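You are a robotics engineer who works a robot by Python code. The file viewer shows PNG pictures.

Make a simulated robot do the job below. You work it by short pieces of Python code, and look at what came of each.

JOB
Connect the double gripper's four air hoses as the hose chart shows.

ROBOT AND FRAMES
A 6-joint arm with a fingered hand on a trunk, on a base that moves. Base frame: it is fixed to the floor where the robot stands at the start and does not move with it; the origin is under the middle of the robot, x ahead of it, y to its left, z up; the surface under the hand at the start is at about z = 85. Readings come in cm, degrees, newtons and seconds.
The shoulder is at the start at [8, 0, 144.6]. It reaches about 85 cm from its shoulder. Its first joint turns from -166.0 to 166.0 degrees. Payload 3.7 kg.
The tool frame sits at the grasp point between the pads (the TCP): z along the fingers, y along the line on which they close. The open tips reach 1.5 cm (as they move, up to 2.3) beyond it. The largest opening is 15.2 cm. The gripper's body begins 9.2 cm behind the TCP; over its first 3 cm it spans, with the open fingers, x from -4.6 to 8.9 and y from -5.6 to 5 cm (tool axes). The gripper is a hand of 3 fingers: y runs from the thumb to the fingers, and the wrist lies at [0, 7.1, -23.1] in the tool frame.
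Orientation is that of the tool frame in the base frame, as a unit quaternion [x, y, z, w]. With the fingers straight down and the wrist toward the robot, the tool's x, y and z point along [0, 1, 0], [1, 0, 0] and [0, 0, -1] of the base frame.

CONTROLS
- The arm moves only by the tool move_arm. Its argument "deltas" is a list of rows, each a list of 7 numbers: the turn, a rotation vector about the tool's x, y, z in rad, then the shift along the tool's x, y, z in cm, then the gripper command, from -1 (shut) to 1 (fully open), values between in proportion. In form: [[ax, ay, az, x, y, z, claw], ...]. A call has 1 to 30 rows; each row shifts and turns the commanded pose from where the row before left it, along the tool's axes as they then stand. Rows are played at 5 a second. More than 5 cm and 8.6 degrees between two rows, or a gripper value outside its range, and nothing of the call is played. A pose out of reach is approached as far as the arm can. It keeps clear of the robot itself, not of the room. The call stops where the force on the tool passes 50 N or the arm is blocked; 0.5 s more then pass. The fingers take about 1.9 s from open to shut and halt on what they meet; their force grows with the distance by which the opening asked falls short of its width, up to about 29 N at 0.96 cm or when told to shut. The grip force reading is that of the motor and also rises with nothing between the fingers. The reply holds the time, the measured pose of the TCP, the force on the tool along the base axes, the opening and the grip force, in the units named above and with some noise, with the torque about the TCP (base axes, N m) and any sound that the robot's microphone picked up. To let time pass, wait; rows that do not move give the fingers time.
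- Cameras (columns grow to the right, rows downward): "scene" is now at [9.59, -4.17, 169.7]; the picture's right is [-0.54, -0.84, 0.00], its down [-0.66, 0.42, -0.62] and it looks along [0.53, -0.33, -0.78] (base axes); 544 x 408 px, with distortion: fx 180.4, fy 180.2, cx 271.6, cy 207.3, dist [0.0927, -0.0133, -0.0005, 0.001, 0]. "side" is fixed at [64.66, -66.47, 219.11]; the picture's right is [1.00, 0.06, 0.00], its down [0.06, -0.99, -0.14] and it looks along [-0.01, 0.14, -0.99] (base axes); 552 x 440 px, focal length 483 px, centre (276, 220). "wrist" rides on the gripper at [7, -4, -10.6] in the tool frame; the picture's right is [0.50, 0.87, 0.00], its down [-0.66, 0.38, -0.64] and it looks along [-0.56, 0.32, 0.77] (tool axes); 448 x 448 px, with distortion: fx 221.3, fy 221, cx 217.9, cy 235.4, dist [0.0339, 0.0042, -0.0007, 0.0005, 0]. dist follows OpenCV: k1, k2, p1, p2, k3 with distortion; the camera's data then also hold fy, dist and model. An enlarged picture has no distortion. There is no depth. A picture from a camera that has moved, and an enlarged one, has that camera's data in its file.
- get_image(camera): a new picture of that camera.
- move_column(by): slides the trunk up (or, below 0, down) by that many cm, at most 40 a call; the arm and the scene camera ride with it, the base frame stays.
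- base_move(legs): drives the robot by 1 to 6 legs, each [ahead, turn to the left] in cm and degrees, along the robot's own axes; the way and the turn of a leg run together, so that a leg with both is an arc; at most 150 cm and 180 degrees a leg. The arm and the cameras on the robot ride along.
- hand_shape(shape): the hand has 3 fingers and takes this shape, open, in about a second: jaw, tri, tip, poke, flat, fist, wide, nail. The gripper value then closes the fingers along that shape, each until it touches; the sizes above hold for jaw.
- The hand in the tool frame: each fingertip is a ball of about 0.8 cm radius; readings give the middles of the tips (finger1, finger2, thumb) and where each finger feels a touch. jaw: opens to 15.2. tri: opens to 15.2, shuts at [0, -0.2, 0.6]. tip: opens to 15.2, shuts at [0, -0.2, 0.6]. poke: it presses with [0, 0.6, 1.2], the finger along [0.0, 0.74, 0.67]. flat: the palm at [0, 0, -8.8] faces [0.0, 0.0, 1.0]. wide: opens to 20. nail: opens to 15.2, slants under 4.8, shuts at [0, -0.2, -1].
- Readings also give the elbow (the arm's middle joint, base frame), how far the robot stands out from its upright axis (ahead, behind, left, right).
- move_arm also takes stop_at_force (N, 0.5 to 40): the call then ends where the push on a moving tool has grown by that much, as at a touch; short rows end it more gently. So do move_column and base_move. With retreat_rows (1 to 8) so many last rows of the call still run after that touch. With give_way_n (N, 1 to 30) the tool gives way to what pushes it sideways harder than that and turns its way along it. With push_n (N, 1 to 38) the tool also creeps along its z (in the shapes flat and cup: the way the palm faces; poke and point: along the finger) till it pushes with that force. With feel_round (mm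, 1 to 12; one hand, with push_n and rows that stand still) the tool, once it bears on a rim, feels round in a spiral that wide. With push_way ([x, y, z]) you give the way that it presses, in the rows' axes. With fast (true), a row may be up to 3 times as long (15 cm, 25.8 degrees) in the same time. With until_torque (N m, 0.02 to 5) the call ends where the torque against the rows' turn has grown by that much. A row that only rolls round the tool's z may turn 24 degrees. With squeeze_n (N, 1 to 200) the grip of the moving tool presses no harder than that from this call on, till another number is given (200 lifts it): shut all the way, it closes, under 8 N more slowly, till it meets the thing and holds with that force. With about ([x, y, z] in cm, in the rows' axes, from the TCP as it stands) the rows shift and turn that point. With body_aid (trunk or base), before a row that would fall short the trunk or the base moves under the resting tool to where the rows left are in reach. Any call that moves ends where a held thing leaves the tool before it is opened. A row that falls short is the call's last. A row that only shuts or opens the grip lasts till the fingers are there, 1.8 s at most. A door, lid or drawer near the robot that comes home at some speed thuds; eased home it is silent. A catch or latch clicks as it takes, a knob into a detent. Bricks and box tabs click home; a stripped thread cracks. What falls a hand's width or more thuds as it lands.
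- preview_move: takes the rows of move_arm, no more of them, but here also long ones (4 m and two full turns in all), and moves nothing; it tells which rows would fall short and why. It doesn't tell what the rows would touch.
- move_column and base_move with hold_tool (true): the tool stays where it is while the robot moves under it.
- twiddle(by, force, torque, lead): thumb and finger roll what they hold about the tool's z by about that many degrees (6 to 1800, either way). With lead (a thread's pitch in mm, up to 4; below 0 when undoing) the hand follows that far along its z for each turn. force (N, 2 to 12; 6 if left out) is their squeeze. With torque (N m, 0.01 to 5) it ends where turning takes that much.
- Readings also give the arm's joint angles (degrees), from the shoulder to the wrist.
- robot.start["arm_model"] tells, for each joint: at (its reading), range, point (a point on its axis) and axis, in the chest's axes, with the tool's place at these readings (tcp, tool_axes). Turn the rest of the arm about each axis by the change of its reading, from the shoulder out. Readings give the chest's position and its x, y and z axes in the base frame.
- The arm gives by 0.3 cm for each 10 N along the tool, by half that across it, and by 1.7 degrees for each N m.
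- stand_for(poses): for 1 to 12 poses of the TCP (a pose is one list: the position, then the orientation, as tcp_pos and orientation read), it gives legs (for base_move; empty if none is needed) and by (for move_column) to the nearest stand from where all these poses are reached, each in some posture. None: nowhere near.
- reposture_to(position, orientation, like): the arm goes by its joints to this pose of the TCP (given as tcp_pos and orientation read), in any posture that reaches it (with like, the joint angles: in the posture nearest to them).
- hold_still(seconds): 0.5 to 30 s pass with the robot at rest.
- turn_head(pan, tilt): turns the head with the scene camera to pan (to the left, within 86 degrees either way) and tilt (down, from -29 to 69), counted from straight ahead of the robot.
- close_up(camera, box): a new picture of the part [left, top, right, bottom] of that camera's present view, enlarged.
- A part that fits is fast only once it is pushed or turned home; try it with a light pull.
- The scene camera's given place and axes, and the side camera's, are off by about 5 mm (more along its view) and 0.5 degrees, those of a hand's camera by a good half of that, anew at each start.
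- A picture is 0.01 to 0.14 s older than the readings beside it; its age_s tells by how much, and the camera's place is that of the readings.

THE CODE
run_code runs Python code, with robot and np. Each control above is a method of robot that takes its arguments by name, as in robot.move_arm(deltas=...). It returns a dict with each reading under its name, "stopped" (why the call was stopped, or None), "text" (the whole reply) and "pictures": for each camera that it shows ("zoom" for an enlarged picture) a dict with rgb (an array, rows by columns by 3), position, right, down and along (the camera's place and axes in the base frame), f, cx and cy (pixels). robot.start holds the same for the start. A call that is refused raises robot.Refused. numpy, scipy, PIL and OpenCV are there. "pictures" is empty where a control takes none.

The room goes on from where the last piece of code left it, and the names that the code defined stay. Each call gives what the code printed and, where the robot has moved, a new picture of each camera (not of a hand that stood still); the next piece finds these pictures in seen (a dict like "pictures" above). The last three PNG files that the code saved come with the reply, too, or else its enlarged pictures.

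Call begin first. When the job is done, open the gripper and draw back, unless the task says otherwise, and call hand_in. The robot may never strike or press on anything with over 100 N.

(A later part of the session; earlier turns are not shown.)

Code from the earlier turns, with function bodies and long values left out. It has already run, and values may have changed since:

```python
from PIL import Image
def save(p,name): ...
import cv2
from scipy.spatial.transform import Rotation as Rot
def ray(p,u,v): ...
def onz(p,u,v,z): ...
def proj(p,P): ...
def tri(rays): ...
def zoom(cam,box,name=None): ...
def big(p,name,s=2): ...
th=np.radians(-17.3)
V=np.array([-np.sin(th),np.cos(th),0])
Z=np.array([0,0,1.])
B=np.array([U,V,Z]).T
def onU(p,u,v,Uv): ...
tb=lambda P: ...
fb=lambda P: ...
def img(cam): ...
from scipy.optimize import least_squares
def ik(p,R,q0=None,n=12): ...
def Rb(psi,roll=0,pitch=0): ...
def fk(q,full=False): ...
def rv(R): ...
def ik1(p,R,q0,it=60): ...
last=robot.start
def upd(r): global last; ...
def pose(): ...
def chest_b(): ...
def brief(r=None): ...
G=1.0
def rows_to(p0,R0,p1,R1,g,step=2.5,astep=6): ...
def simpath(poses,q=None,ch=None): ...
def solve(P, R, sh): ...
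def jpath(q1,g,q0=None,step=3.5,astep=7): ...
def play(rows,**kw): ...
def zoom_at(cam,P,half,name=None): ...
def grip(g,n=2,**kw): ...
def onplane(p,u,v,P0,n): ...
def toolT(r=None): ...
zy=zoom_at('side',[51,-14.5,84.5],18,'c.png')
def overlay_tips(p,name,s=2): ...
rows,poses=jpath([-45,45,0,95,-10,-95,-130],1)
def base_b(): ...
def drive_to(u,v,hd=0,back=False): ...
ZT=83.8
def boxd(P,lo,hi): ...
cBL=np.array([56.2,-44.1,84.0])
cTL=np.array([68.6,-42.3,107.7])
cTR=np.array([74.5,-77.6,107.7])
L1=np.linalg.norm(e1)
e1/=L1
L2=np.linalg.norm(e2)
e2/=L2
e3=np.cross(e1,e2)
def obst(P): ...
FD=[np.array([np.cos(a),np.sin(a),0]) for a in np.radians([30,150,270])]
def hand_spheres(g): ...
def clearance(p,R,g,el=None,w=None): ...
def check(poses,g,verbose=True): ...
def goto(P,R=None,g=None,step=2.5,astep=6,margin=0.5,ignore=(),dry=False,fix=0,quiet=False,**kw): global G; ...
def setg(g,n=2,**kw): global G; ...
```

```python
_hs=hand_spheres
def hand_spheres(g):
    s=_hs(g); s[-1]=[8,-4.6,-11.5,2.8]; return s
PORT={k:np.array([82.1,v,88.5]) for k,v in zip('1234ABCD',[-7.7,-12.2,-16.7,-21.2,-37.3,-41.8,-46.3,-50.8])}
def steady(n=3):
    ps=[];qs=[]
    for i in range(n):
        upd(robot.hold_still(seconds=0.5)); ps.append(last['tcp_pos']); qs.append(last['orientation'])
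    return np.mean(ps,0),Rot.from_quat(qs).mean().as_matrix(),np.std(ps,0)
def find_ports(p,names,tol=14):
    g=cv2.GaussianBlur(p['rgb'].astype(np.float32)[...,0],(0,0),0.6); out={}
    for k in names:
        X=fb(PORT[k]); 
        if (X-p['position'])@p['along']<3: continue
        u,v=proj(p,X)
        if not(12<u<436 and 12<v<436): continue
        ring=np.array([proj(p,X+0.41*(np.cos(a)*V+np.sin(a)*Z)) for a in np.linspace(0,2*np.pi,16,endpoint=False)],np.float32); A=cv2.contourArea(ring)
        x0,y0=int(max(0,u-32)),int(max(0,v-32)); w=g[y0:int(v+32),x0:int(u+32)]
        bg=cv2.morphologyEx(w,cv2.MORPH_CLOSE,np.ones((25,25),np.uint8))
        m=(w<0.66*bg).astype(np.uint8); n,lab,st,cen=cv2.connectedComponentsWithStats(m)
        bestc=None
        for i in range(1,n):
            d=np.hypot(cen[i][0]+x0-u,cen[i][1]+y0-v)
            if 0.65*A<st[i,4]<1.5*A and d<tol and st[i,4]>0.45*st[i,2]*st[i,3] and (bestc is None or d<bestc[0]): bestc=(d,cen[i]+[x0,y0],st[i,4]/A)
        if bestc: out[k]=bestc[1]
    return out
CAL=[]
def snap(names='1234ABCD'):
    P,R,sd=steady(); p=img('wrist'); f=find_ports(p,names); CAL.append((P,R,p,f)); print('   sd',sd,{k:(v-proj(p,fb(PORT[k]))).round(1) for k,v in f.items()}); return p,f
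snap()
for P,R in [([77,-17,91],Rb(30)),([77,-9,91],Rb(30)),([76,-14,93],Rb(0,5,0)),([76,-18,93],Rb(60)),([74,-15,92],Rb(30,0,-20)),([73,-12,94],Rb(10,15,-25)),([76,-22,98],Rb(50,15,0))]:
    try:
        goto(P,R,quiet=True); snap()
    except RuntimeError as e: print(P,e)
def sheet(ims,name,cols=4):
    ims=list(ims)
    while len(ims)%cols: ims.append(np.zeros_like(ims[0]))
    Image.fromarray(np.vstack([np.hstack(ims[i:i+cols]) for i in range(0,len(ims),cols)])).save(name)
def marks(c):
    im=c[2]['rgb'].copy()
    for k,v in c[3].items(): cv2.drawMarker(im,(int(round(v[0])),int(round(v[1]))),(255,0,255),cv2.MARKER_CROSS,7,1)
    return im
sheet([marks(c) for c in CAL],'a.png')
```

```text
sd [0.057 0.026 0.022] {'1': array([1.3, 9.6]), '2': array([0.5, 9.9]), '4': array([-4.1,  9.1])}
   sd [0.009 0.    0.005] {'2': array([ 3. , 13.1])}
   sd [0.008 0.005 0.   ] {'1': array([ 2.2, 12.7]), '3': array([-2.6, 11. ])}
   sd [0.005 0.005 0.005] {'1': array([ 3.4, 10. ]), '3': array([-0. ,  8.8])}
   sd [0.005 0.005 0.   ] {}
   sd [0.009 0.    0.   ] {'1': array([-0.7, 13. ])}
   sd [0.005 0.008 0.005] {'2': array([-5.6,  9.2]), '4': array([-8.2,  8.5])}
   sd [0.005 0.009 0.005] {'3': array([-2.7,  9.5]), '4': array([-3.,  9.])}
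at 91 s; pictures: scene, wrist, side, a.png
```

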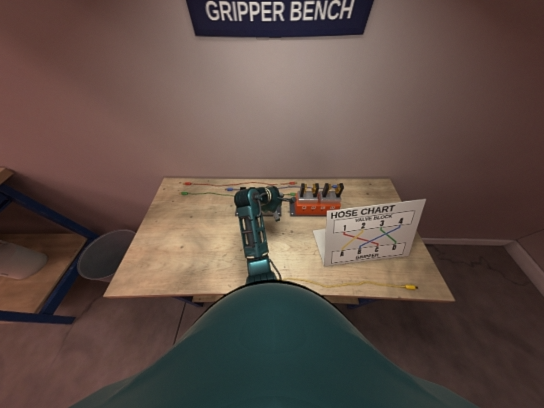

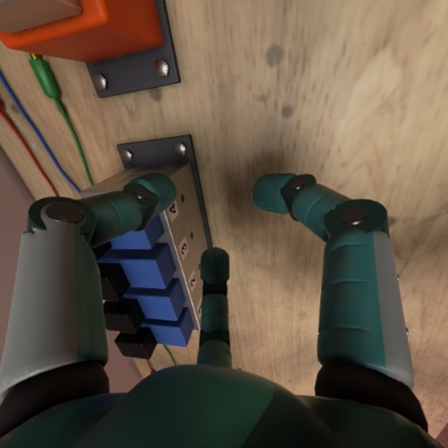

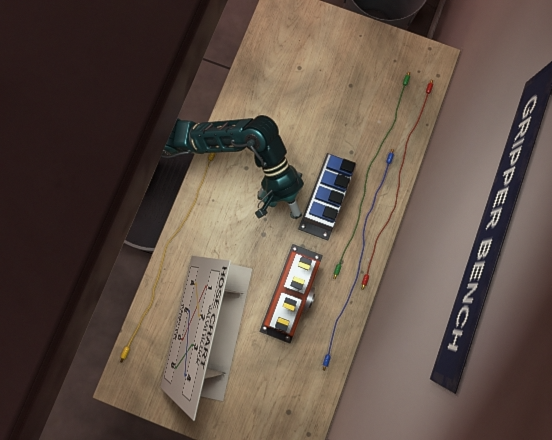

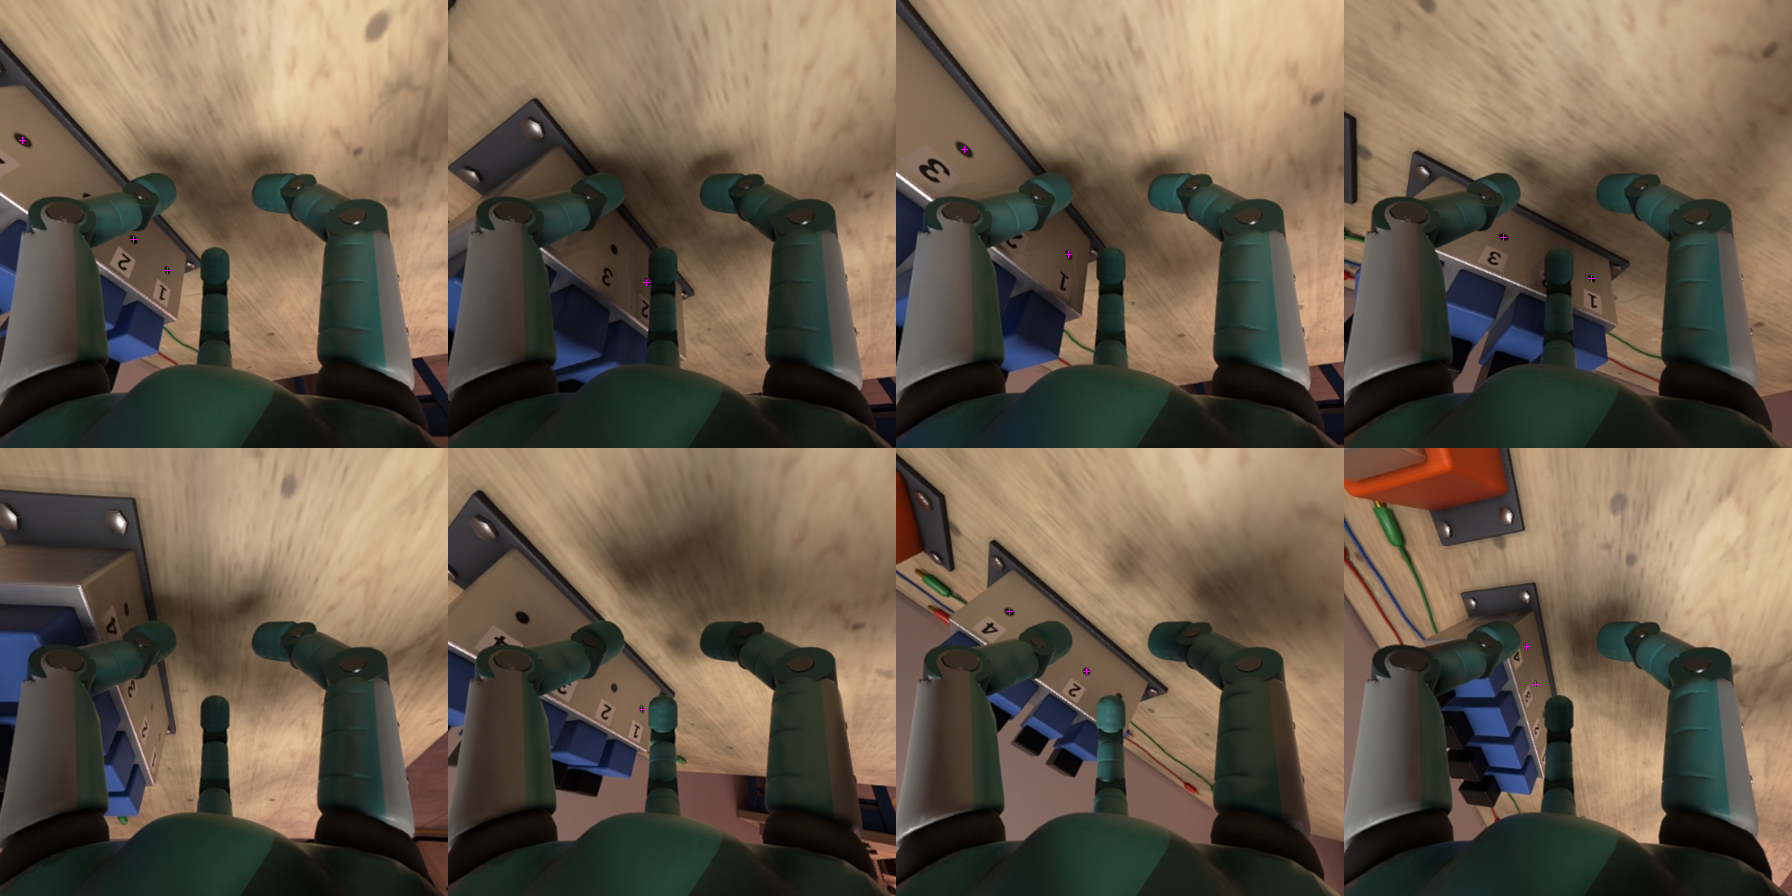

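```python
setg(0.6)
for P,R in [([72,-20,99],Rb(0,10,-20)),([72,-26,97],Rb(-10,5,-15)),([74,-33,101],Rb(0,0,-10)),([73,-30,98],Rb(10,-10,-25)),([73,-22,100],Rb(20,-15,-30)),([70,-10,97],Rb(30,0,-25)),([73,-5,95],Rb(50,0,-10))]:
    try:
        goto(P,R,quiet=True,margin=1.5); snap()
    except RuntimeError as e: print(P,e)
def corr(p,x):
    Rc=np.array([p['right'],p['down'],p['along']]).T; u_,s_,vt=np.linalg.svd(Rc); Rc=u_@vt
    R2=Rc@Rot.from_rotvec(x[3:6]).as_matrix(); q=dict(p); q['position']=p['position']+Rc@x[:3]
    q['right'],q['down'],q['along']=R2.T; return q
def fitcal():
    names=sorted({k for c in CAL for k in c[3]})
    def f(x):
        res=[]
        for c in CAL:
            q=corr(c[2],x)
            for k,uv in c[3].items():
                i=names.index(k); res+=list(proj(q,fb(x[6+3*i:9+3*i]))-uv)
        res+=list(x[:3]/0.4*0.3)+list(x[3:6]/0.007*0.3)
        for i,k in enumerate(names): res+=list((x[6+3*i:9+3*i]-PORT[k])*0.2)
        return np.array(res)
    o=least_squares(f,np.r_[np.zeros(6),np.concatenate([PORT[k] for k in names])],loss='soft_l1',f_scale=0.5)
    cov=np.linalg.inv(o.jac.T@o.jac)*0.3**2
    print('cam',o.x[:3],np.degrees(o.x[3:6]),'sd',np.sqrt(np.diag(cov))[:3],'rms',np.sqrt(np.mean(o.fun[:-6-3*len(names)]**2)),np.abs(o.fun).max())
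    for i,k in enumerate(names): print(k,o.x[6+3*i:9+3*i],np.sqrt(np.diag(cov))[6+3*i:9+3*i],sum(k in c[3] for c in CAL))
    return o.x[:6],{k:o.x[6+3*i:9+3*i] for i,k in enumerate(names)}
XW,PP=fitcal()
sheet([marks(c) for c in CAL[8:]],'a.png')
```

```text
sd [0.    0.005 0.005] {'1': array([-1.2,  7. ]), '2': array([-1. ,  7.1]), '3': array([-1.4,  6.8]), '4': array([-2.1,  6.5]), 'A': array([-6.4,  4.1]), 'B': array([-8.6,  2.9])}
   sd [0.005 0.    0.   ] {'1': array([3.4, 9.8]), '2': array([3.2, 9.7]), '3': array([2.6, 9.6]), '4': array([1.9, 9.3]), 'A': array([-2.1,  8. ]), 'C': array([-6.,  7.])}
   sd [0.    0.    0.005] {'1': array([2.2, 6.6]), '2': array([2.5, 6.8]), '3': array([2.6, 6.8]), '4': array([2.6, 6.9]), 'A': array([2. , 7.2]), 'B': array([1.4, 7. ]), 'D': array([-1.2,  6.1])}
   sd [0.005 0.    0.   ] {'1': array([1.1, 8.1]), '2': array([1.4, 8.4]), '3': array([2., 9.]), '4': array([2.3, 9.9])}
   sd [0.005 0.005 0.005] {'1': array([ 0.5, 10. ]), '2': array([ 0.9, 10.8]), '3': array([ 1.9, 13. ])}
   sd [0.005 0.008 0.005] {'1': array([-3.4, 10.7]), '2': array([-3.7, 12. ])}
   sd [0.014 0.008 0.   ] {}
cam [-0.143  0.234 -0.2  ] [-0.196  1.036 -0.152] sd [0.059 0.059 0.045] rms 0.6384468833860706 1.6417320674266875
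1 [81.536 -7.425 90.408] [0.056 0.061 0.074] 10
2 [ 81.573 -11.815  90.303] [0.057 0.057 0.06 ] 9
3 [ 81.65  -16.137  90.301] [0.043 0.04  0.08 ] 8
4 [ 81.642 -20.564  90.195] [0.046 0.044 0.071] 7
A [ 81.793 -36.437  90.13 ] [0.073 0.055 0.08 ] 3
B [ 81.767 -40.903  90.055] [0.076 0.058 0.084] 2
C [ 82.92  -46.146  89.337] [1.008 0.909 0.814] 1
D [ 82.835 -50.449  88.867] [0.885 0.659 1.086] 1
at 113 s; pictures: scene, wrist, side, a.png
```

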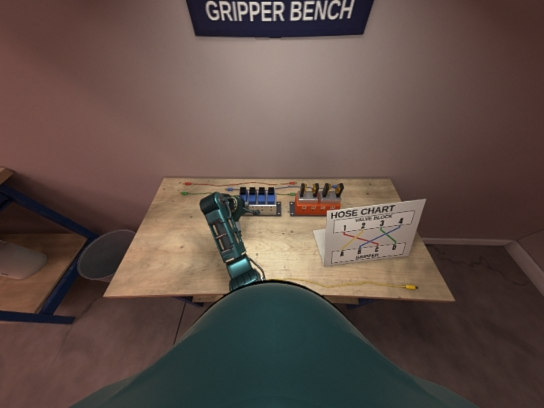

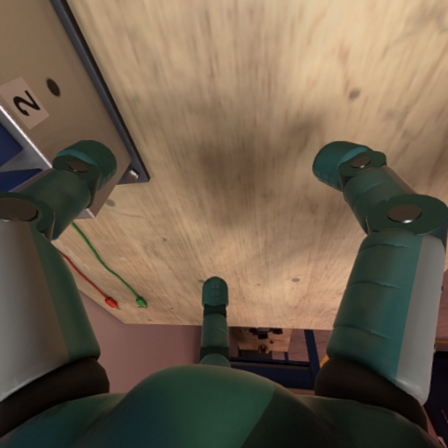

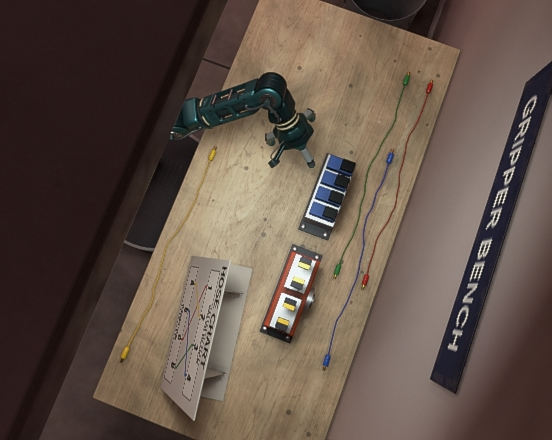

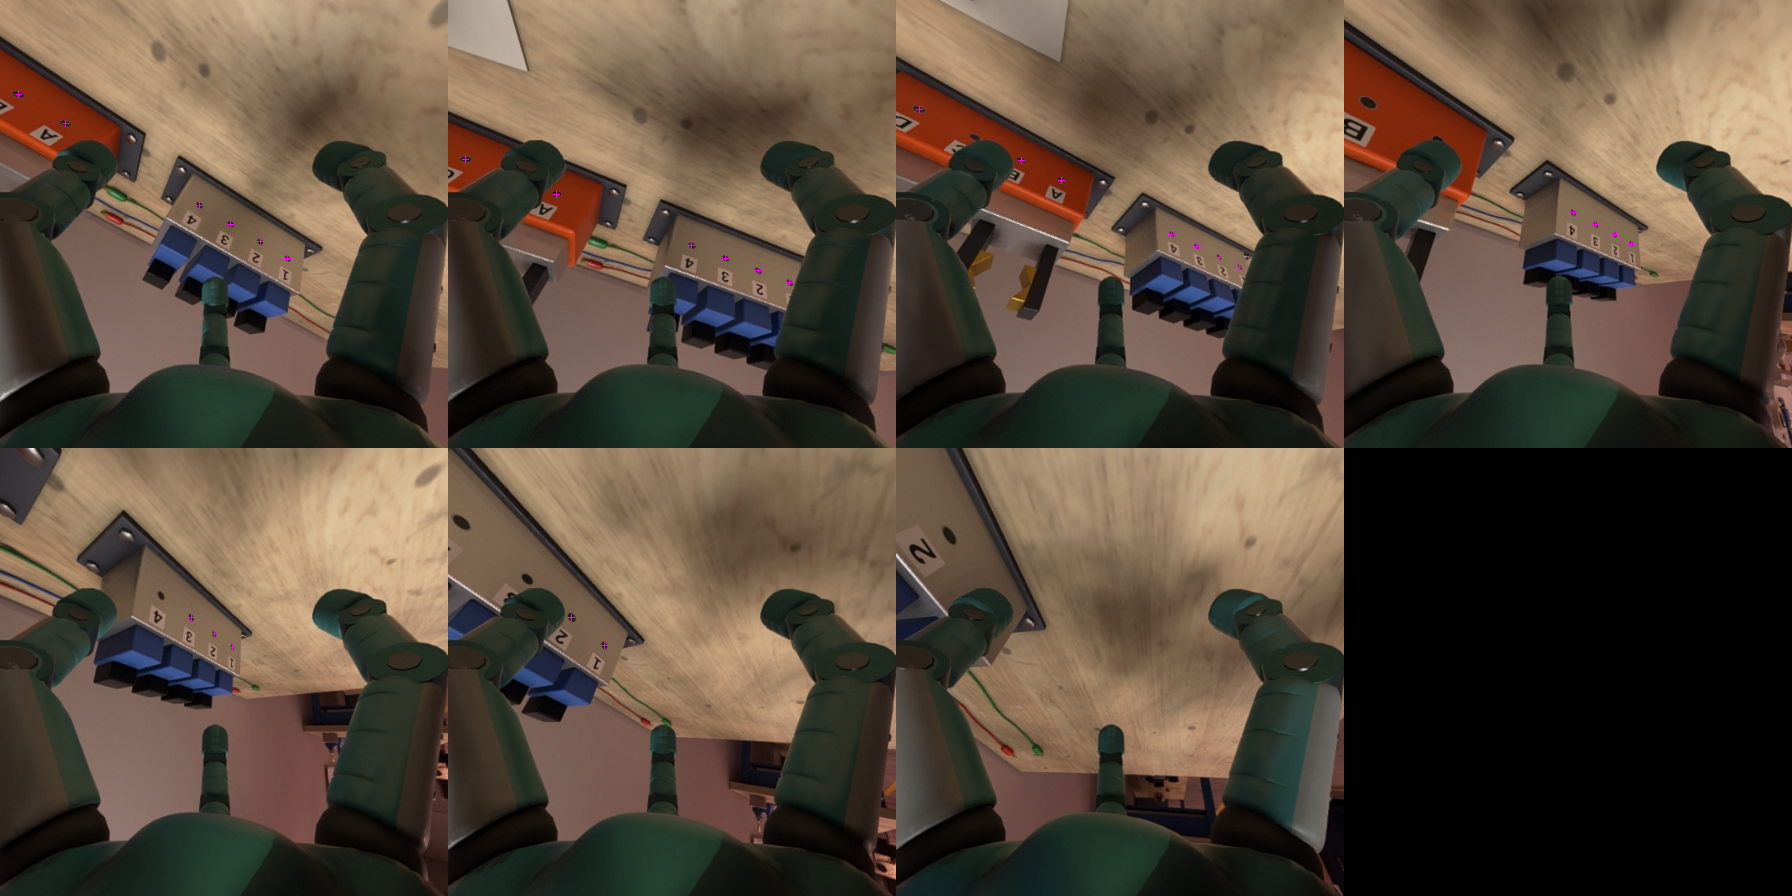

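```python
for k in PP: PORT[k]=PP[k].copy()
PORT['C']=PORT['B']+[0,-4.45,0];PORT['D']=PORT['B']+[0,-8.9,0]
for i,c in enumerate(CAL): CAL[i]=(c[0],c[1],c[2],find_ports(corr(c[2],XW),'1234ABCD',tol=5))
XW,PP=fitcal()
for c in CAL:
    q=corr(c[2],XW); print(tb(c[0]).round(1),{k:(uv-proj(q,fb(PP[k]))).round(1).tolist() for k,uv in c[3].items()})
_ob=obst
OFF=np.array([-0.4,0.6,1.6])
def obst(P): return _ob(P-OFF)
setg(-0.6)
goto([70,-5,89],Rb(40))
r=goto([70,-5,85.5],Rb(40),step=0.15,ignore=('table',),stop_at_force=3)
P,R,sd=steady(1); brief(); print(last['text'])
```

```text
cam [-0.05   0.164 -0.308] [-0.38   0.884 -0.165] sd [0.044 0.048 0.032] rms 0.7361681494417265 2.5311148172414306
1 [81.496 -7.421 90.436] [0.053 0.057 0.07 ] 10
2 [ 81.587 -11.742  90.289] [0.049 0.038 0.052] 11
3 [ 81.587 -16.186  90.342] [0.038 0.036 0.06 ] 10
4 [ 81.499 -20.583  90.369] [0.035 0.036 0.058] 11
A [ 81.854 -36.511  90.114] [0.093 0.056 0.063] 4
B [ 81.734 -40.916  90.133] [0.067 0.039 0.054] 3
C [ 81.895 -45.305  90.162] [0.959 0.866 0.77 ] 1
D [ 81.816 -49.769  90.074] [0.862 0.641 1.051] 1
[ 73.9 -11.8  92.9] {'1': [0.3, -1.5], '2': [0.2, -1.4], '4': [1.1, -0.8]}
[ 77.  -17.   90.9] {'2': [-0.9, -0.2], '3': [-0.3, -0.2]}
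[77.  -9.1 91. ] {'1': [-0.3, -0.0], '3': [0.2, -0.4]}
[ 76.  -13.9  93. ] {'1': [0.3, 1.2], '3': [0.4, 0.9]}
[ 76.1 -18.2  93. ] {'4': [0.3, 0.5]}
[ 73.9 -14.8  92. ] {'1': [0.1, -0.1], '2': [-0.2, 0.5], '4': [0.1, 0.7]}
[ 73. -12.  94.] {'2': [-0.3, -1.1], '4': [0.3, -1.0]}
[ 76.  -22.   98.1] {'3': [-0.0, 0.3], '4': [-1.0, -0.3]}
[ 72.  -20.   98.9] {'1': [0.2, -1.4], '2': [0.2, -0.9], '3': [0.4, -1.3], '4': [-0.0, -1.2], 'A': [-0.0, -1.9], 'B': [0.3, -1.1]}
[ 72.  -25.9  97. ] {'1': [1.4, 0.8], '2': [1.3, 1.3], '3': [1.3, 1.0], '4': [0.6, 1.0], 'A': [0.8, 0.8], 'C': [-0.0, 0.0]}
[ 74.  -33.3 100.9] {'1': [-0.5, -0.0], '2': [-0.2, 0.2], '3': [-0.4, -0.2], '4': [-1.1, -0.1], 'A': [0.6, -0.1], 'B': [0.1, 0.4], 'D': [0.0, 0.0]}
[ 72.9 -29.8  98. ] {'1': [0.3, -0.1], '2': [0.3, -0.0], '3': [0.3, -0.4], '4': [-0.5, -0.5], 'A': [-2.5, 0.1], 'B': [-0.2, 0.2]}
[ 72.9 -21.9 100.1] {'1': [-0.3, 0.5], '2': [-0.5, 0.5], '3': [-0.3, 0.7], '4': [-1.2, 0.6]}
[ 70.2 -10.2  96.9] {'1': [-0.7, -0.2], '2': [-1.3, -0.0], '3': [-0.8, -0.1], '4': [-1.2, 0.3]}
[72.8 -5.  95.2] {'2': [0.5, 0.3]}
  check: ikerr 0.00 qend [ -31.   23.    0.   83.  -40.  -96. -106.] {'table': (2.2, 0)}
t 116.9 tcp [70.169 -4.958 89.04 ] psi 39.9 z [ 0.003 -0.001 -1.   ] F [-0.286 -0.089  0.1  ] open 3.08 grip 0.1 q [-30.8, 23.0, 0.0, 82.3, -39.8, -96.2, -106.3]  
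   > joints allow a turn about the tool's z of: [30.0, -60.0]
  check: ikerr 0.00 qend [ -31.   22.    0.   76.  -39.  -91. -102.] {'table': (-0.8, 0)}
t 121.0 tcp [69.77  -5.124 86.6  ] psi 40.0 z [ 0.002  0.001 -1.   ] F [ 0.704  0.429 -0.5  ] open 3.05 grip 0.1 q [-30.7, 22.1, 0.0, 78.4, -39.5, -92.4, -103.4] STOP stopped in row 18: the force on the tool changed by as much as was asked; the commanded pose now lies on the row's line, as far along as the tool got
   > touch: [-, -, [0.11, -2.44, 1.6]]
   > joints allow a turn about the tool's z of: [50.0, -60.0]
   > stopped in row 18: the force on the tool changed by as much as was asked; the commanded pose now lies on the row's line, as far along as the tool got
t 121.5 tcp [69.932 -5.073 86.57 ] psi 40.0 z [-0.007  0.001 -1.   ] F [-0.369  0.513  1.   ] open 3.11 grip 0.0 q [-30.7, 22.7, 0.0, 77.6, -39.3, -92.6, -103.5]  
   > mean force: [0.2, -0.35, 0.19]
   > touch: [-, [-2.14, 0.63, 1.58], [-0.26, -2.66, 1.6]]
clock: 121.5
tcp_pos: [65.26, -25.64, 86.57]
orientation: [-0.197, 0.98, 0.002, -0.003]
force: [-0.2, 0.6, 1.0]
mean force: [0.2, -0.35, 0.19]
moment: [-0.01, 0.01, 0.01]
opening: 3.11
grip_force: 0.0
shape: jaw
fingertips: [[2.01, 1.17, 0.57], [-1.97, 1.19, 0.61], [-0.03, -2.36, 0.58]]
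touch: [-, [-2.14, 0.63, 1.58], [-0.26, -2.66, 1.6]]
joint angles: [-30.7, 22.7, 0.0, 77.6, -39.3, -92.6, -103.5]
elbow: [37.03, -25.34, 108.34]
trunk travel left (down, up): [-74.6, 9.4]
robot x, y, heading: [13.69, -27.0, -16.8]
stands out: [54.5, 26.8, 30.4, 30.4]
chest position: [13.64, -27.13, 138.63]
chest axes: [[0.9575, -0.2883, 0.0001], [0.2883, 0.9575, 0.0], [-0.0001, 0.0, 1.0]]
head pan, tilt: [0.0, 55.1]
at 121 s; pictures: scene, wrist, side
```

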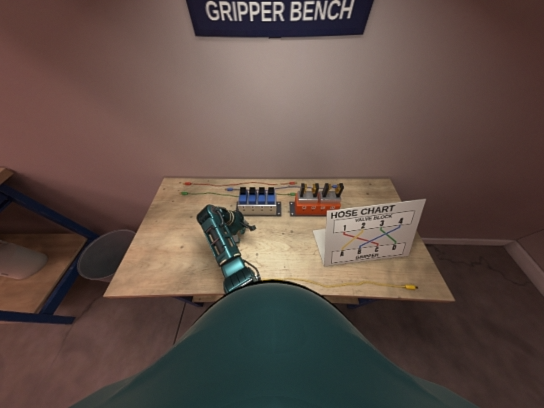

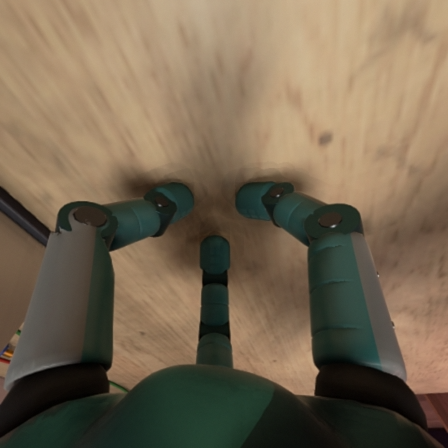

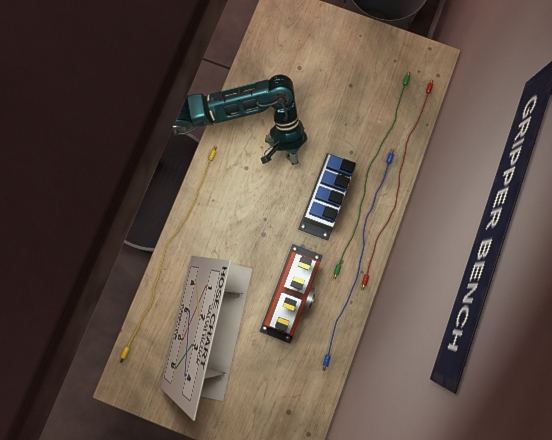

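```python
OFF=np.array([-0.4,0.6,1.2]); ZT=83.8
goto([70,-5,94],Rb(40),ignore=('table',))
for sh in [(29,-21.7,138.6),(29,-21.7,148),(19,-21.7,148),(14,-21.7,145)]:
    print(sh)
    for psi in (0,30,60,90,120):
        q,e,el,w=solve([50.8,-14,86.7],Rb(psi),sh); q2,e2_,_,_=solve([50.8,-14,93],Rb(psi),sh); print('  ',psi,q.round(0),round(e,2),round(e2_,2),el.round(0))
```

```text
check: ikerr 0.00 qend [ -31.   25.    0.   91.  -41. -104. -113.] {'table': (2.6, 8)}
t 122.6 tcp [69.88  -5.174 93.92 ] psi 40.0 z [ 0.004  0.    -1.   ] F [0.388 0.435 0.4  ] open 3.12 grip 0.1 q [-30.8, 24.4, 0.0, 91.0, -40.9, -103.8, -112.9]  
   > joints allow a turn about the tool's z of: [20.0, -60.0]
(29, -21.7, 138.6)
   0 [ -35.   -5.    0.  115.  -42. -115.  -76.] 6.66 13.52 [ 30. -21. 104.]
   30 [ -37.  -11.    0.  120.  -42. -109.  -97.] 0.0 2.54 [ 27. -23. 104.]
   60 [ -36.  -17.    0.  125.  -36.  -89. -120.] 0.0 0.0 [ 24. -26. 105.]
   90 [ -28.  -22.    0.  128.  -18.  -71. -152.] 0.01 0.0 [ 21. -26. 106.]
   120 [-15. -23.   0. 129.  10. -68. 164.] 0.0 0.0 [ 19. -24. 106.]
(29, -21.7, 148)
   0 [ -34.   -5.    0.   95.  -35. -110.  -62.] 0.0 3.51 [ 29. -22. 114.]
   30 [-37. -11.   0. 100. -40. -94. -84.] 0.01 0.0 [ 26. -24. 114.]
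   60 [ -36.  -17.    0.  105.  -38.  -73. -108.] 0.0 0.0 [ 24. -26. 114.]
   90 [ -28.  -22.    0.  108.  -22.  -52. -144.] 0.0 0.0 [ 21. -26. 115.]
   120 [-15. -22.   0. 108.  13. -48. 159.] 0.0 0.0 [ 20. -24. 115.]
(19, -21.7, 148)
   0 [ -25.   10.    0.   77.  -37. -103.  -68.] 0.0 0.01 [ 27. -18. 115.]
   30 [-26.   3.   0.  85. -40. -86. -92.] 0.01 0.0 [ 24. -19. 114.]
   60 [ -24.   -3.    0.   92.  -34.  -67. -119.] 0.0 0.0 [ 21. -21. 114.]
   90 [ -17.   -6.    0.   95.  -14.  -51. -158.] 0.0 0.0 [ 19. -22. 114.]
   120 [ -9.  -6.   0.  95.  17. -52. 153.] 0.01 0.0 [ 19. -22. 114.]
(14, -21.7, 145)
   0 [ -22.   17.    0.   72.  -38. -103.  -73.] 0.0 0.0 [ 27. -17. 113.]
   30 [-23.  11.   0.  82. -40. -87. -97.] 0.0 0.01 [ 23. -18. 112.]
   60 [ -20.    5.    0.   90.  -32.  -69. -125.] 0.0 0.0 [ 20. -20. 111.]
   90 [ -15.    1.    0.   94.  -11.  -56. -163.] 0.0 0.0 [ 18. -21. 111.]
   120 [ -8.   2.   0.  93.  17. -58. 154.] 0.01 0.0 [ 19. -21. 111.]
at 123 s; pictures: scene, wrist, side
```

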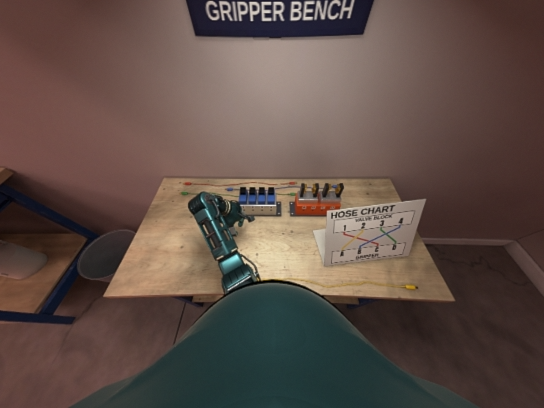

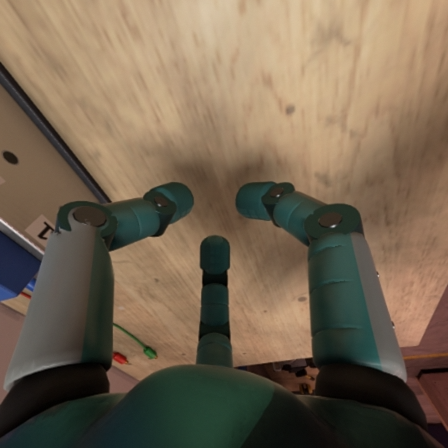

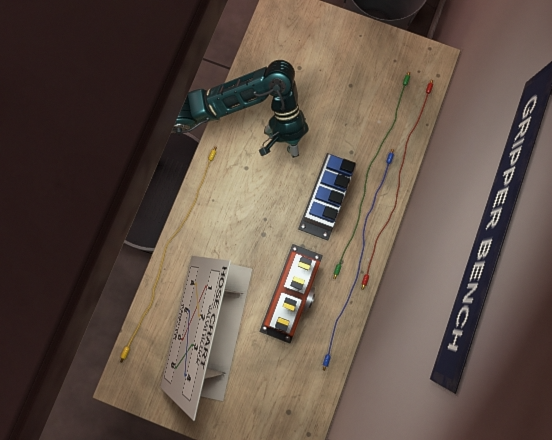

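```python
goto([62,-8,96],Rb(70))
upd(robot.move_column(by=7,hold_tool=True)); brief()
setg(-0.3)
goto([51,-14,92],Rb(90),fix=1)
steady(1)
def wimg(): return corr(img('wrist'),XW)
def wzoom(P,half=60,name=None):
    p=wimg(); u,v=proj(p,fb(P)); u=np.clip(u,half,448-half); v=np.clip(v,half,448-half)
    return corr(zoom('wrist',[u-half,v-half,u+half,v+half],name),XW)
z=wzoom([50.6,-14,85.7],55,'a.png')
```

```text
check: ikerr 0.00 qend [ -31.    8.    0.  121.  -31. -100. -142.] {}
t 124.1 tcp [62.039 -7.741 95.96 ] psi 70.3 z [ 0.003 -0.    -1.   ] F [-0.072 -0.441  0.3  ] open 3.12 grip 0.1 q [-31.5, 8.4, 0.0, 120.6, -30.9, -99.8, -141.6]  
   > joints allow a turn about the tool's z of: [30.0, -30.0]
t 125.7 tcp [62.074 -7.72  95.93 ] psi 70.0 z [ 0.  0. -1.] F [-1.205 -0.166  0.5  ] open 3.12 grip 0.0 q [-31.4, 3.9, 0.0, 110.1, -30.5, -87.2, -134.0]  
  check: ikerr 0.00 qend [ -27.  -22.    0.  125.  -19.  -68. -151.] {'table': (5.6, 0)}
t 129.0 tcp [ 51.029 -13.789  91.93 ] psi 89.9 z [-0.006  0.005 -1.   ] F [-0.161 -0.155 -1.   ] open 5.35 grip 0.1 q [-26.9, -21.6, 0.0, 125.0, -18.3, -68.1, -150.9]  
   > joints allow a turn about the tool's z of: [70.0, 0.0]
at 130 s; pictures: scene, wrist, side, a.png
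```

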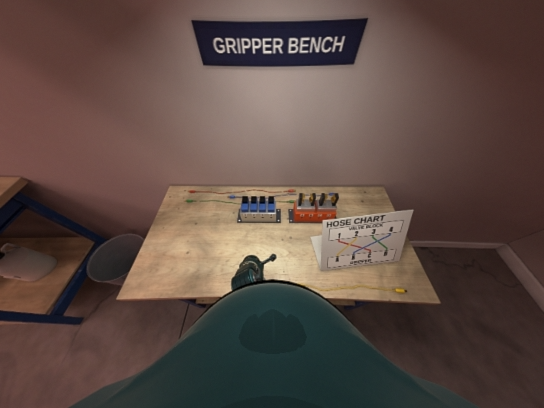

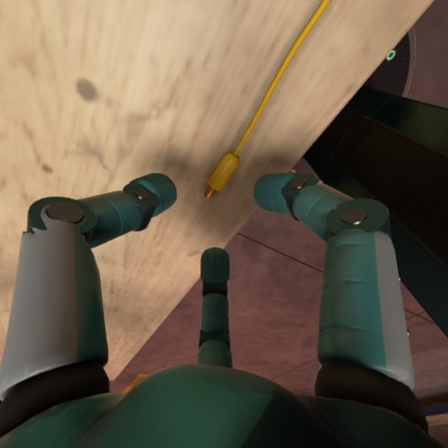

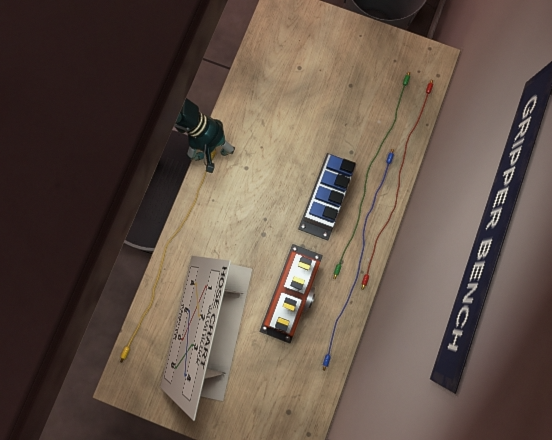

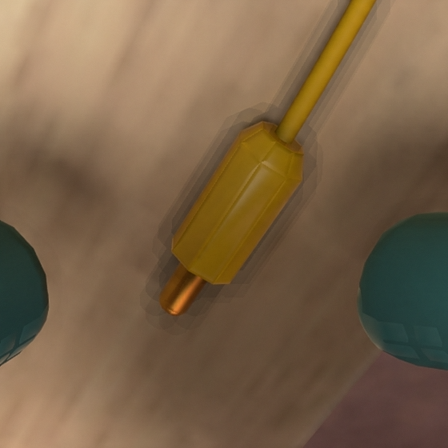

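```python
pz=lambda u,v: tb(onz(zy,u,v,85.7))
tipE,shL,shR,tpL,tpR,rear=pz(311,141),pz(260,181),pz(316,205),pz(218,282),pz(274,306),pz(237,311)
print('dia',np.linalg.norm(shL-shR),'tip',np.linalg.norm(tipE-(shL+shR)/2),'cyl',np.linalg.norm((shL+shR-tpL-tpR)/2),'body',np.linalg.norm((shL+shR)/2-rear),'tipdia',np.linalg.norm(pz(280,184)-pz(307,195)))
def projN(p,P):
    q=np.asarray(P)-p['position']; c=np.stack([q@p['right'],q@p['down'],q@p['along']],-1)
    if 'dist' in p and p['dist'] is not None:
        K=np.array([[p['f'],0,p['cx']],[0,p.get('fy',p['f']),p['cy']],[0,0,1]])
        return cv2.projectPoints(c.reshape(-1,3),np.zeros(3),np.zeros(3),K,np.array(p['dist'],float))[0][:,0]
    return np.stack([p['cx']+p['f']*c[...,0]/c[...,2],p['cy']+p.get('fy',p['f'])*c[...,1]/c[...,2]],-1)
BODY=[(0,0.68),(-2.55,0.68),(-3.05,0.45)]; TIP=[(0,0.33),(0.8,0.33),(0.97,0.27),(1.08,0.15),(1.12,0.01)]
def rings(Sx,a,prof):
    a=a/np.linalg.norm(a); b=np.cross(a,[0.01,0.02,1]); b/=np.linalg.norm(b); c=np.cross(a,b); t=np.linspace(0,2*np.pi,24,endpoint=False)
    return np.vstack([Sx+a*s+r*(np.cos(t)[:,None]*b+np.sin(t)[:,None]*c) for s,r in prof])
def hull(p,Sx,a,prof):
    return cv2.convexHull(projN(p,rings(Sx,a,prof)@B.T).astype(np.float32))[:,0]
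def draw_plug(p,Sx,a,name=None,s=2,extra=()):
    im=cv2.resize(p['rgb'],None,fx=s,fy=s,interpolation=cv2.INTER_CUBIC)
    for prof,col in ((BODY,(255,0,255)),(TIP,(0,255,255))):
        cv2.polylines(im,[np.round((hull(p,Sx,a,prof)*s+(s-1)/2)*16).astype(np.int32)],True,col,1,cv2.LINE_AA,4)
    for P,col in extra:
        u,v=proj(p,fb(P))*s; cv2.drawMarker(im,(int(u),int(v)),col,cv2.MARKER_CROSS,12,1)
    if name: Image.fromarray(im).save(name)
    return im
def cmask(p,col):
    h=cv2.cvtColor(cv2.GaussianBlur(p['rgb'],(0,0),1),cv2.COLOR_RGB2HSV).astype(float); H=h[...,0]*2;Sa=h[...,1]/255;Va=h[...,2]
    if col=='y': m=(H>36)&(H<62)&(Sa>0.66)
    if col=='g': m=(H>85)&(H<148)&(Sa>0.45)
    if col=='b': m=(H>205)&(H<250)&(Sa>0.45)
    if col=='r': m=((H>345)|(H<9))&(Sa>0.66)
    return m&(Va>18)
def fmask(p):
    h=cv2.cvtColor(cv2.GaussianBlur(p['rgb'],(0,0),1.5),cv2.COLOR_RGB2HSV).astype(float); H=h[...,0]*2
    return (H>150)&(H<200)
from scipy.optimize import minimize
from scipy import ndimage as ndi
def body_edges(p,col):
    m=cmask(p,col).astype(np.uint8); m=cv2.morphologyEx(m,cv2.MORPH_CLOSE,np.ones((5,5),np.uint8)); m=ndi.binary_fill_holes(m).astype(np.uint8)
    return m
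def hd(h,pitch=0):
    h=np.radians(h);pitch=np.radians(pitch); return np.array([np.cos(h)*np.cos(pitch),np.sin(h)*np.cos(pitch),np.sin(pitch)])
def sil_cost(p,W,Sx,a):
    m=np.zeros(W.shape,np.uint8); cv2.fillConvexPoly(m,np.round(hull(p,Sx,a,BODY)*16).astype(np.int32),255,cv2.LINE_AA,4)
    return -float((m.astype(np.float32)*W).sum())/255
def weights(p,col,occl=True):
    m=body_edges(p,col); W=np.where(m>0,1.,-1.).astype(np.float32)
    if occl: W[(cv2.dilate(fmask(p).astype(np.uint8),np.ones((5,5),np.uint8))>0)&(m==0)]=0
    return W
def fit_table(p,col,S0,h0,zc=85.68):
    W=weights(p,col); best=None
    for dh in (0,-15,15):
        f=lambda x: sil_cost(p,W,np.array([x[0],x[1],zc])+1.5*hd(x[2]*30),hd(x[2]*30))
        c0=np.array(S0[:2])-1.5*hd(h0)[:2]; x0=np.r_[c0,(h0+dh)/30]
        o=minimize(f,x0,method='Nelder-Mead',options=dict(initial_simplex=np.vstack([x0,x0+0.4*np.eye(3)]),xatol=0.003,fatol=0.5))
        if best is None or o.fun<best.fun: best=o
    x=best.x; Sx=np.array([x[0],x[1],zc])+1.5*hd(x[2]*30)
    print('plug shoulder',Sx,'heading %.1f'%(x[2]*30),'fill %.2f'%(-best.fun/cv2.contourArea(hull(p,Sx,hd(x[2]*30),BODY))))
    return Sx,x[2]*30
Sy,hy=fit_table(z,'y',tb(onz(z,203,270,85.7)),88)
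draw_plug(z,Sy,hd(hy),'a.png');
```

```text
dia 1.435542704521416 tip 1.3518676645063514 cyl 2.5929472444485473 body 3.044541684085997 tipdia 0.6865502450220777
plug shoulder [ 50.532 -12.998  85.68 ] heading 90.0 fill 0.97
at 130 s; pictures: a.png
```

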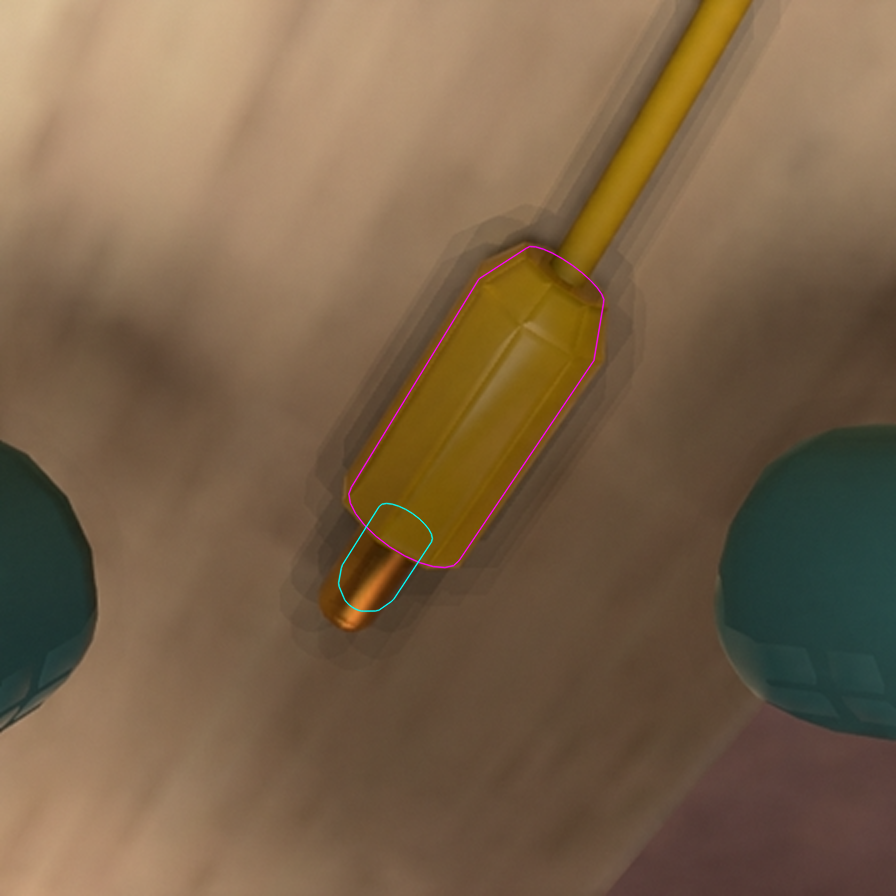

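```python
BODY=[(0,0.73),(-2.58,0.73),(-3.03,0.47)]; TIP=[(0,0.34),(1.1,0.34),(1.27,0.28),(1.38,0.15),(1.41,0.01)]
def touches():
    return [l for l in last['text'].split('\n') if l.startswith(('touch','fingertips'))]
Pg=Sy-1.5*hd(hy)+[-0.2,0,0]; Pg[2]=86.75
setg(-0.35)
goto(Pg+[0,0,1.5],Rb(hy),ignore=('table',),fix=1)
goto(Pg,Rb(hy),step=0.4,ignore=('table',),fix=1,stop_at_force=5)
z0=wzoom(Pg,70,'a.png')
setg(-1,3,squeeze_n=8); brief(); print(touches())
z1_=wzoom(Pg,70,'b.png')
```

```text
check: ikerr 0.00 qend [ -27.  -24.    0.  118.  -20.  -60. -148.] {'table': (1.9, 0)}
t 131.5 tcp [ 50.939 -14.006  91.08 ] psi 89.9 z [-0.005  0.004 -1.   ] F [-0.049 -0.853  0.   ] open 4.78 grip 0.1 q [-26.8, -22.1, 0.0, 123.6, -18.5, -66.2, -150.4]  
   > out of reach, approached as far as the arm can: row 1 (row 1: the arm would meet the robot's body; short by 1.4 cm and 0.0 degrees)
   > joints allow a turn about the tool's z of: [70.0, 0.0]
  check: ikerr 0.01 qend [ -27.  -23.    0.  115.  -21.  -57. -146.] {'table': (0.3, 8)}
t 132.3 tcp [ 50.933 -14.018  91.07 ] psi 89.9 z [-0.005  0.004 -1.   ] F [-0.579 -0.495 -0.5  ] open 4.78 grip 0.0 q [-26.8, -22.1, 0.0, 123.6, -18.5, -66.2, -150.3]  
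   > out of reach, approached as far as the arm can: row 1 (row 1: the arm would meet the robot's body; short by 0.4 cm and 0.0 degrees)
   > joints allow a turn about the tool's z of: [70.0, 0.0]
t 134.8 tcp [ 50.933 -14.018  91.07 ] psi 89.9 z [-0.005  0.004 -1.   ] F [0.984 0.202 0.   ] open 0.0 grip 7.9 q [-26.8, -22.1, 0.0, 123.6, -18.5, -66.2, -150.3]  
   > mean force: [0.12, 0.08, -0.01]
   > joints allow a turn about the tool's z of: [70.0, 0.0]
['fingertips: [[0.73, 0.4, 0.6], [-0.68, 0.38, 0.62], [-0.03, -0.56, 0.64]]']
at 135 s; pictures: scene, wrist, side, a.png, b.png
```

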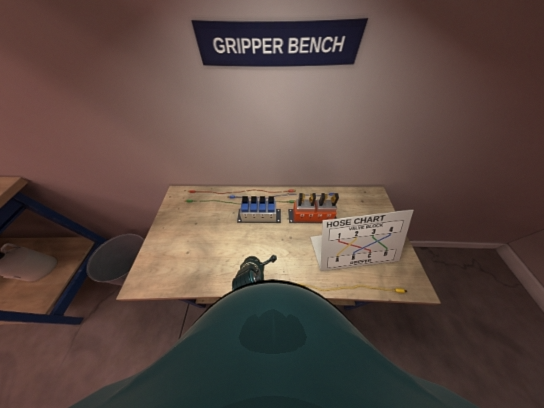

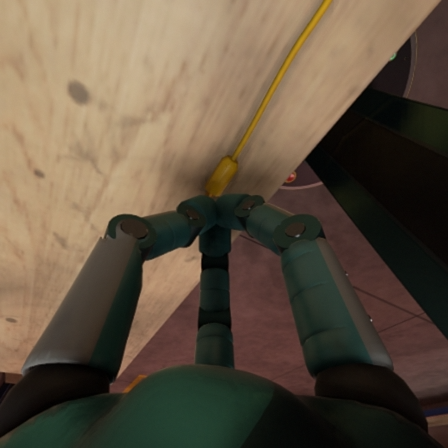

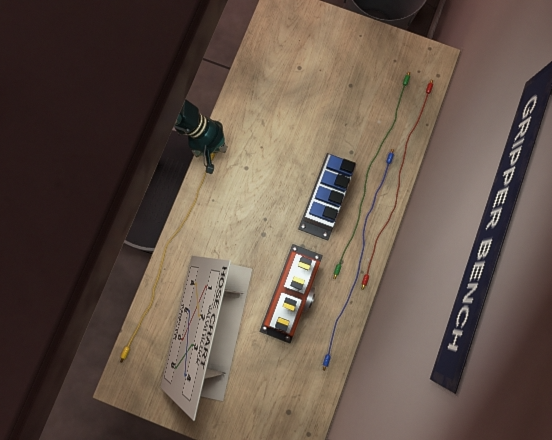

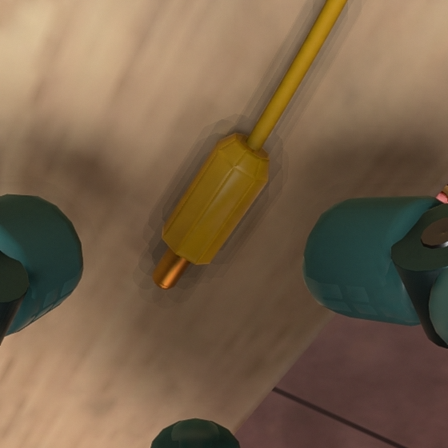

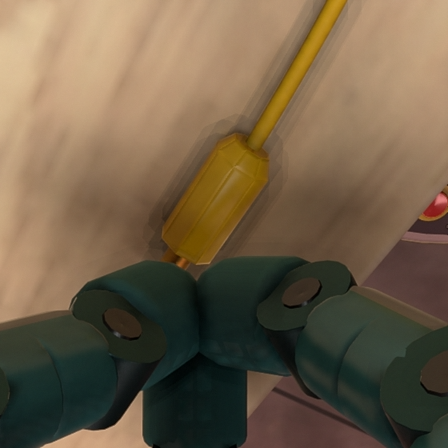

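```python
def play(rows,**kw):
    for i in range(0,len(rows),30):
        r=upd(robot.move_arm(deltas=rows[i:i+30],**kw))
        if 'out of reach' in r['text']:
            brief(); raise RuntimeError('fell short')
        if r['stopped']: break
    return r
setg(-0.35,3,squeeze_n=200)
upd(robot.base_move(legs=[[-10,0]],hold_tool=True)); brief(); print(base_b())
goto([50.5,-14.3,89.5],Rb(90),fix=1); steady(1)
z=wzoom(Sy-[0,1.2,0],60); Sy,hy=fit_table(z,'y',Sy,hy); draw_plug(z,Sy,hd(hy),'a.png')
Pg=Sy-1.5*hd(hy)+[-0.2,0,0]; Pg[2]=86.75
goto(Pg,Rb(hy),step=0.5,ignore=('table',),fix=1,stop_at_force=5)
z0=wzoom(Pg,70,'b.png')
```

```text
t 138.7 tcp [ 50.98  -14.035  91.23 ] psi 90.0 z [-0.008  0.006 -1.   ] F [0.006 0.316 0.   ] open 5.0 grip 0.0 q [-16.9, -6.1, 0.0, 110.7, -11.8, -66.6, -161.4]  
(array([ 11.341, -21.951]), np.float64(0.6000000000000014))
  check: ikerr 0.00 qend [ -17.   -7.    0.  108.  -12.  -63. -161.] {'table': (3.1, 8)}
t 139.8 tcp [ 50.662 -14.259  89.43 ] psi 90.1 z [ 0.001  0.004 -1.   ] F [ 0.715 -0.615  0.3  ] open 5.0 grip 0.0 q [-16.4, -7.4, 0.0, 108.1, -12.0, -62.3, -161.0]  
   > joints allow a turn about the tool's z of: [90.0, 0.0]
plug shoulder [ 50.475 -12.962  85.68 ] heading 90.5 fill 0.80
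  check: ikerr 0.00 qend [ -16.   -8.    0.  103.  -13.  -57. -160.] {'table': (0.4, 0)}
t 142.6 tcp [ 50.312 -14.515  86.77 ] psi 90.6 z [ 0.003 -0.002 -1.   ] F [-0.138 -0.567 -0.3  ] open 5.0 grip 0.0 q [-16.6, -8.0, 0.0, 102.8, -13.0, -56.6, -159.9]  
   > joints allow a turn about the tool's z of: [100.0, 0.0]
at 143 s; pictures: scene, wrist, side, a.png, b.png
```

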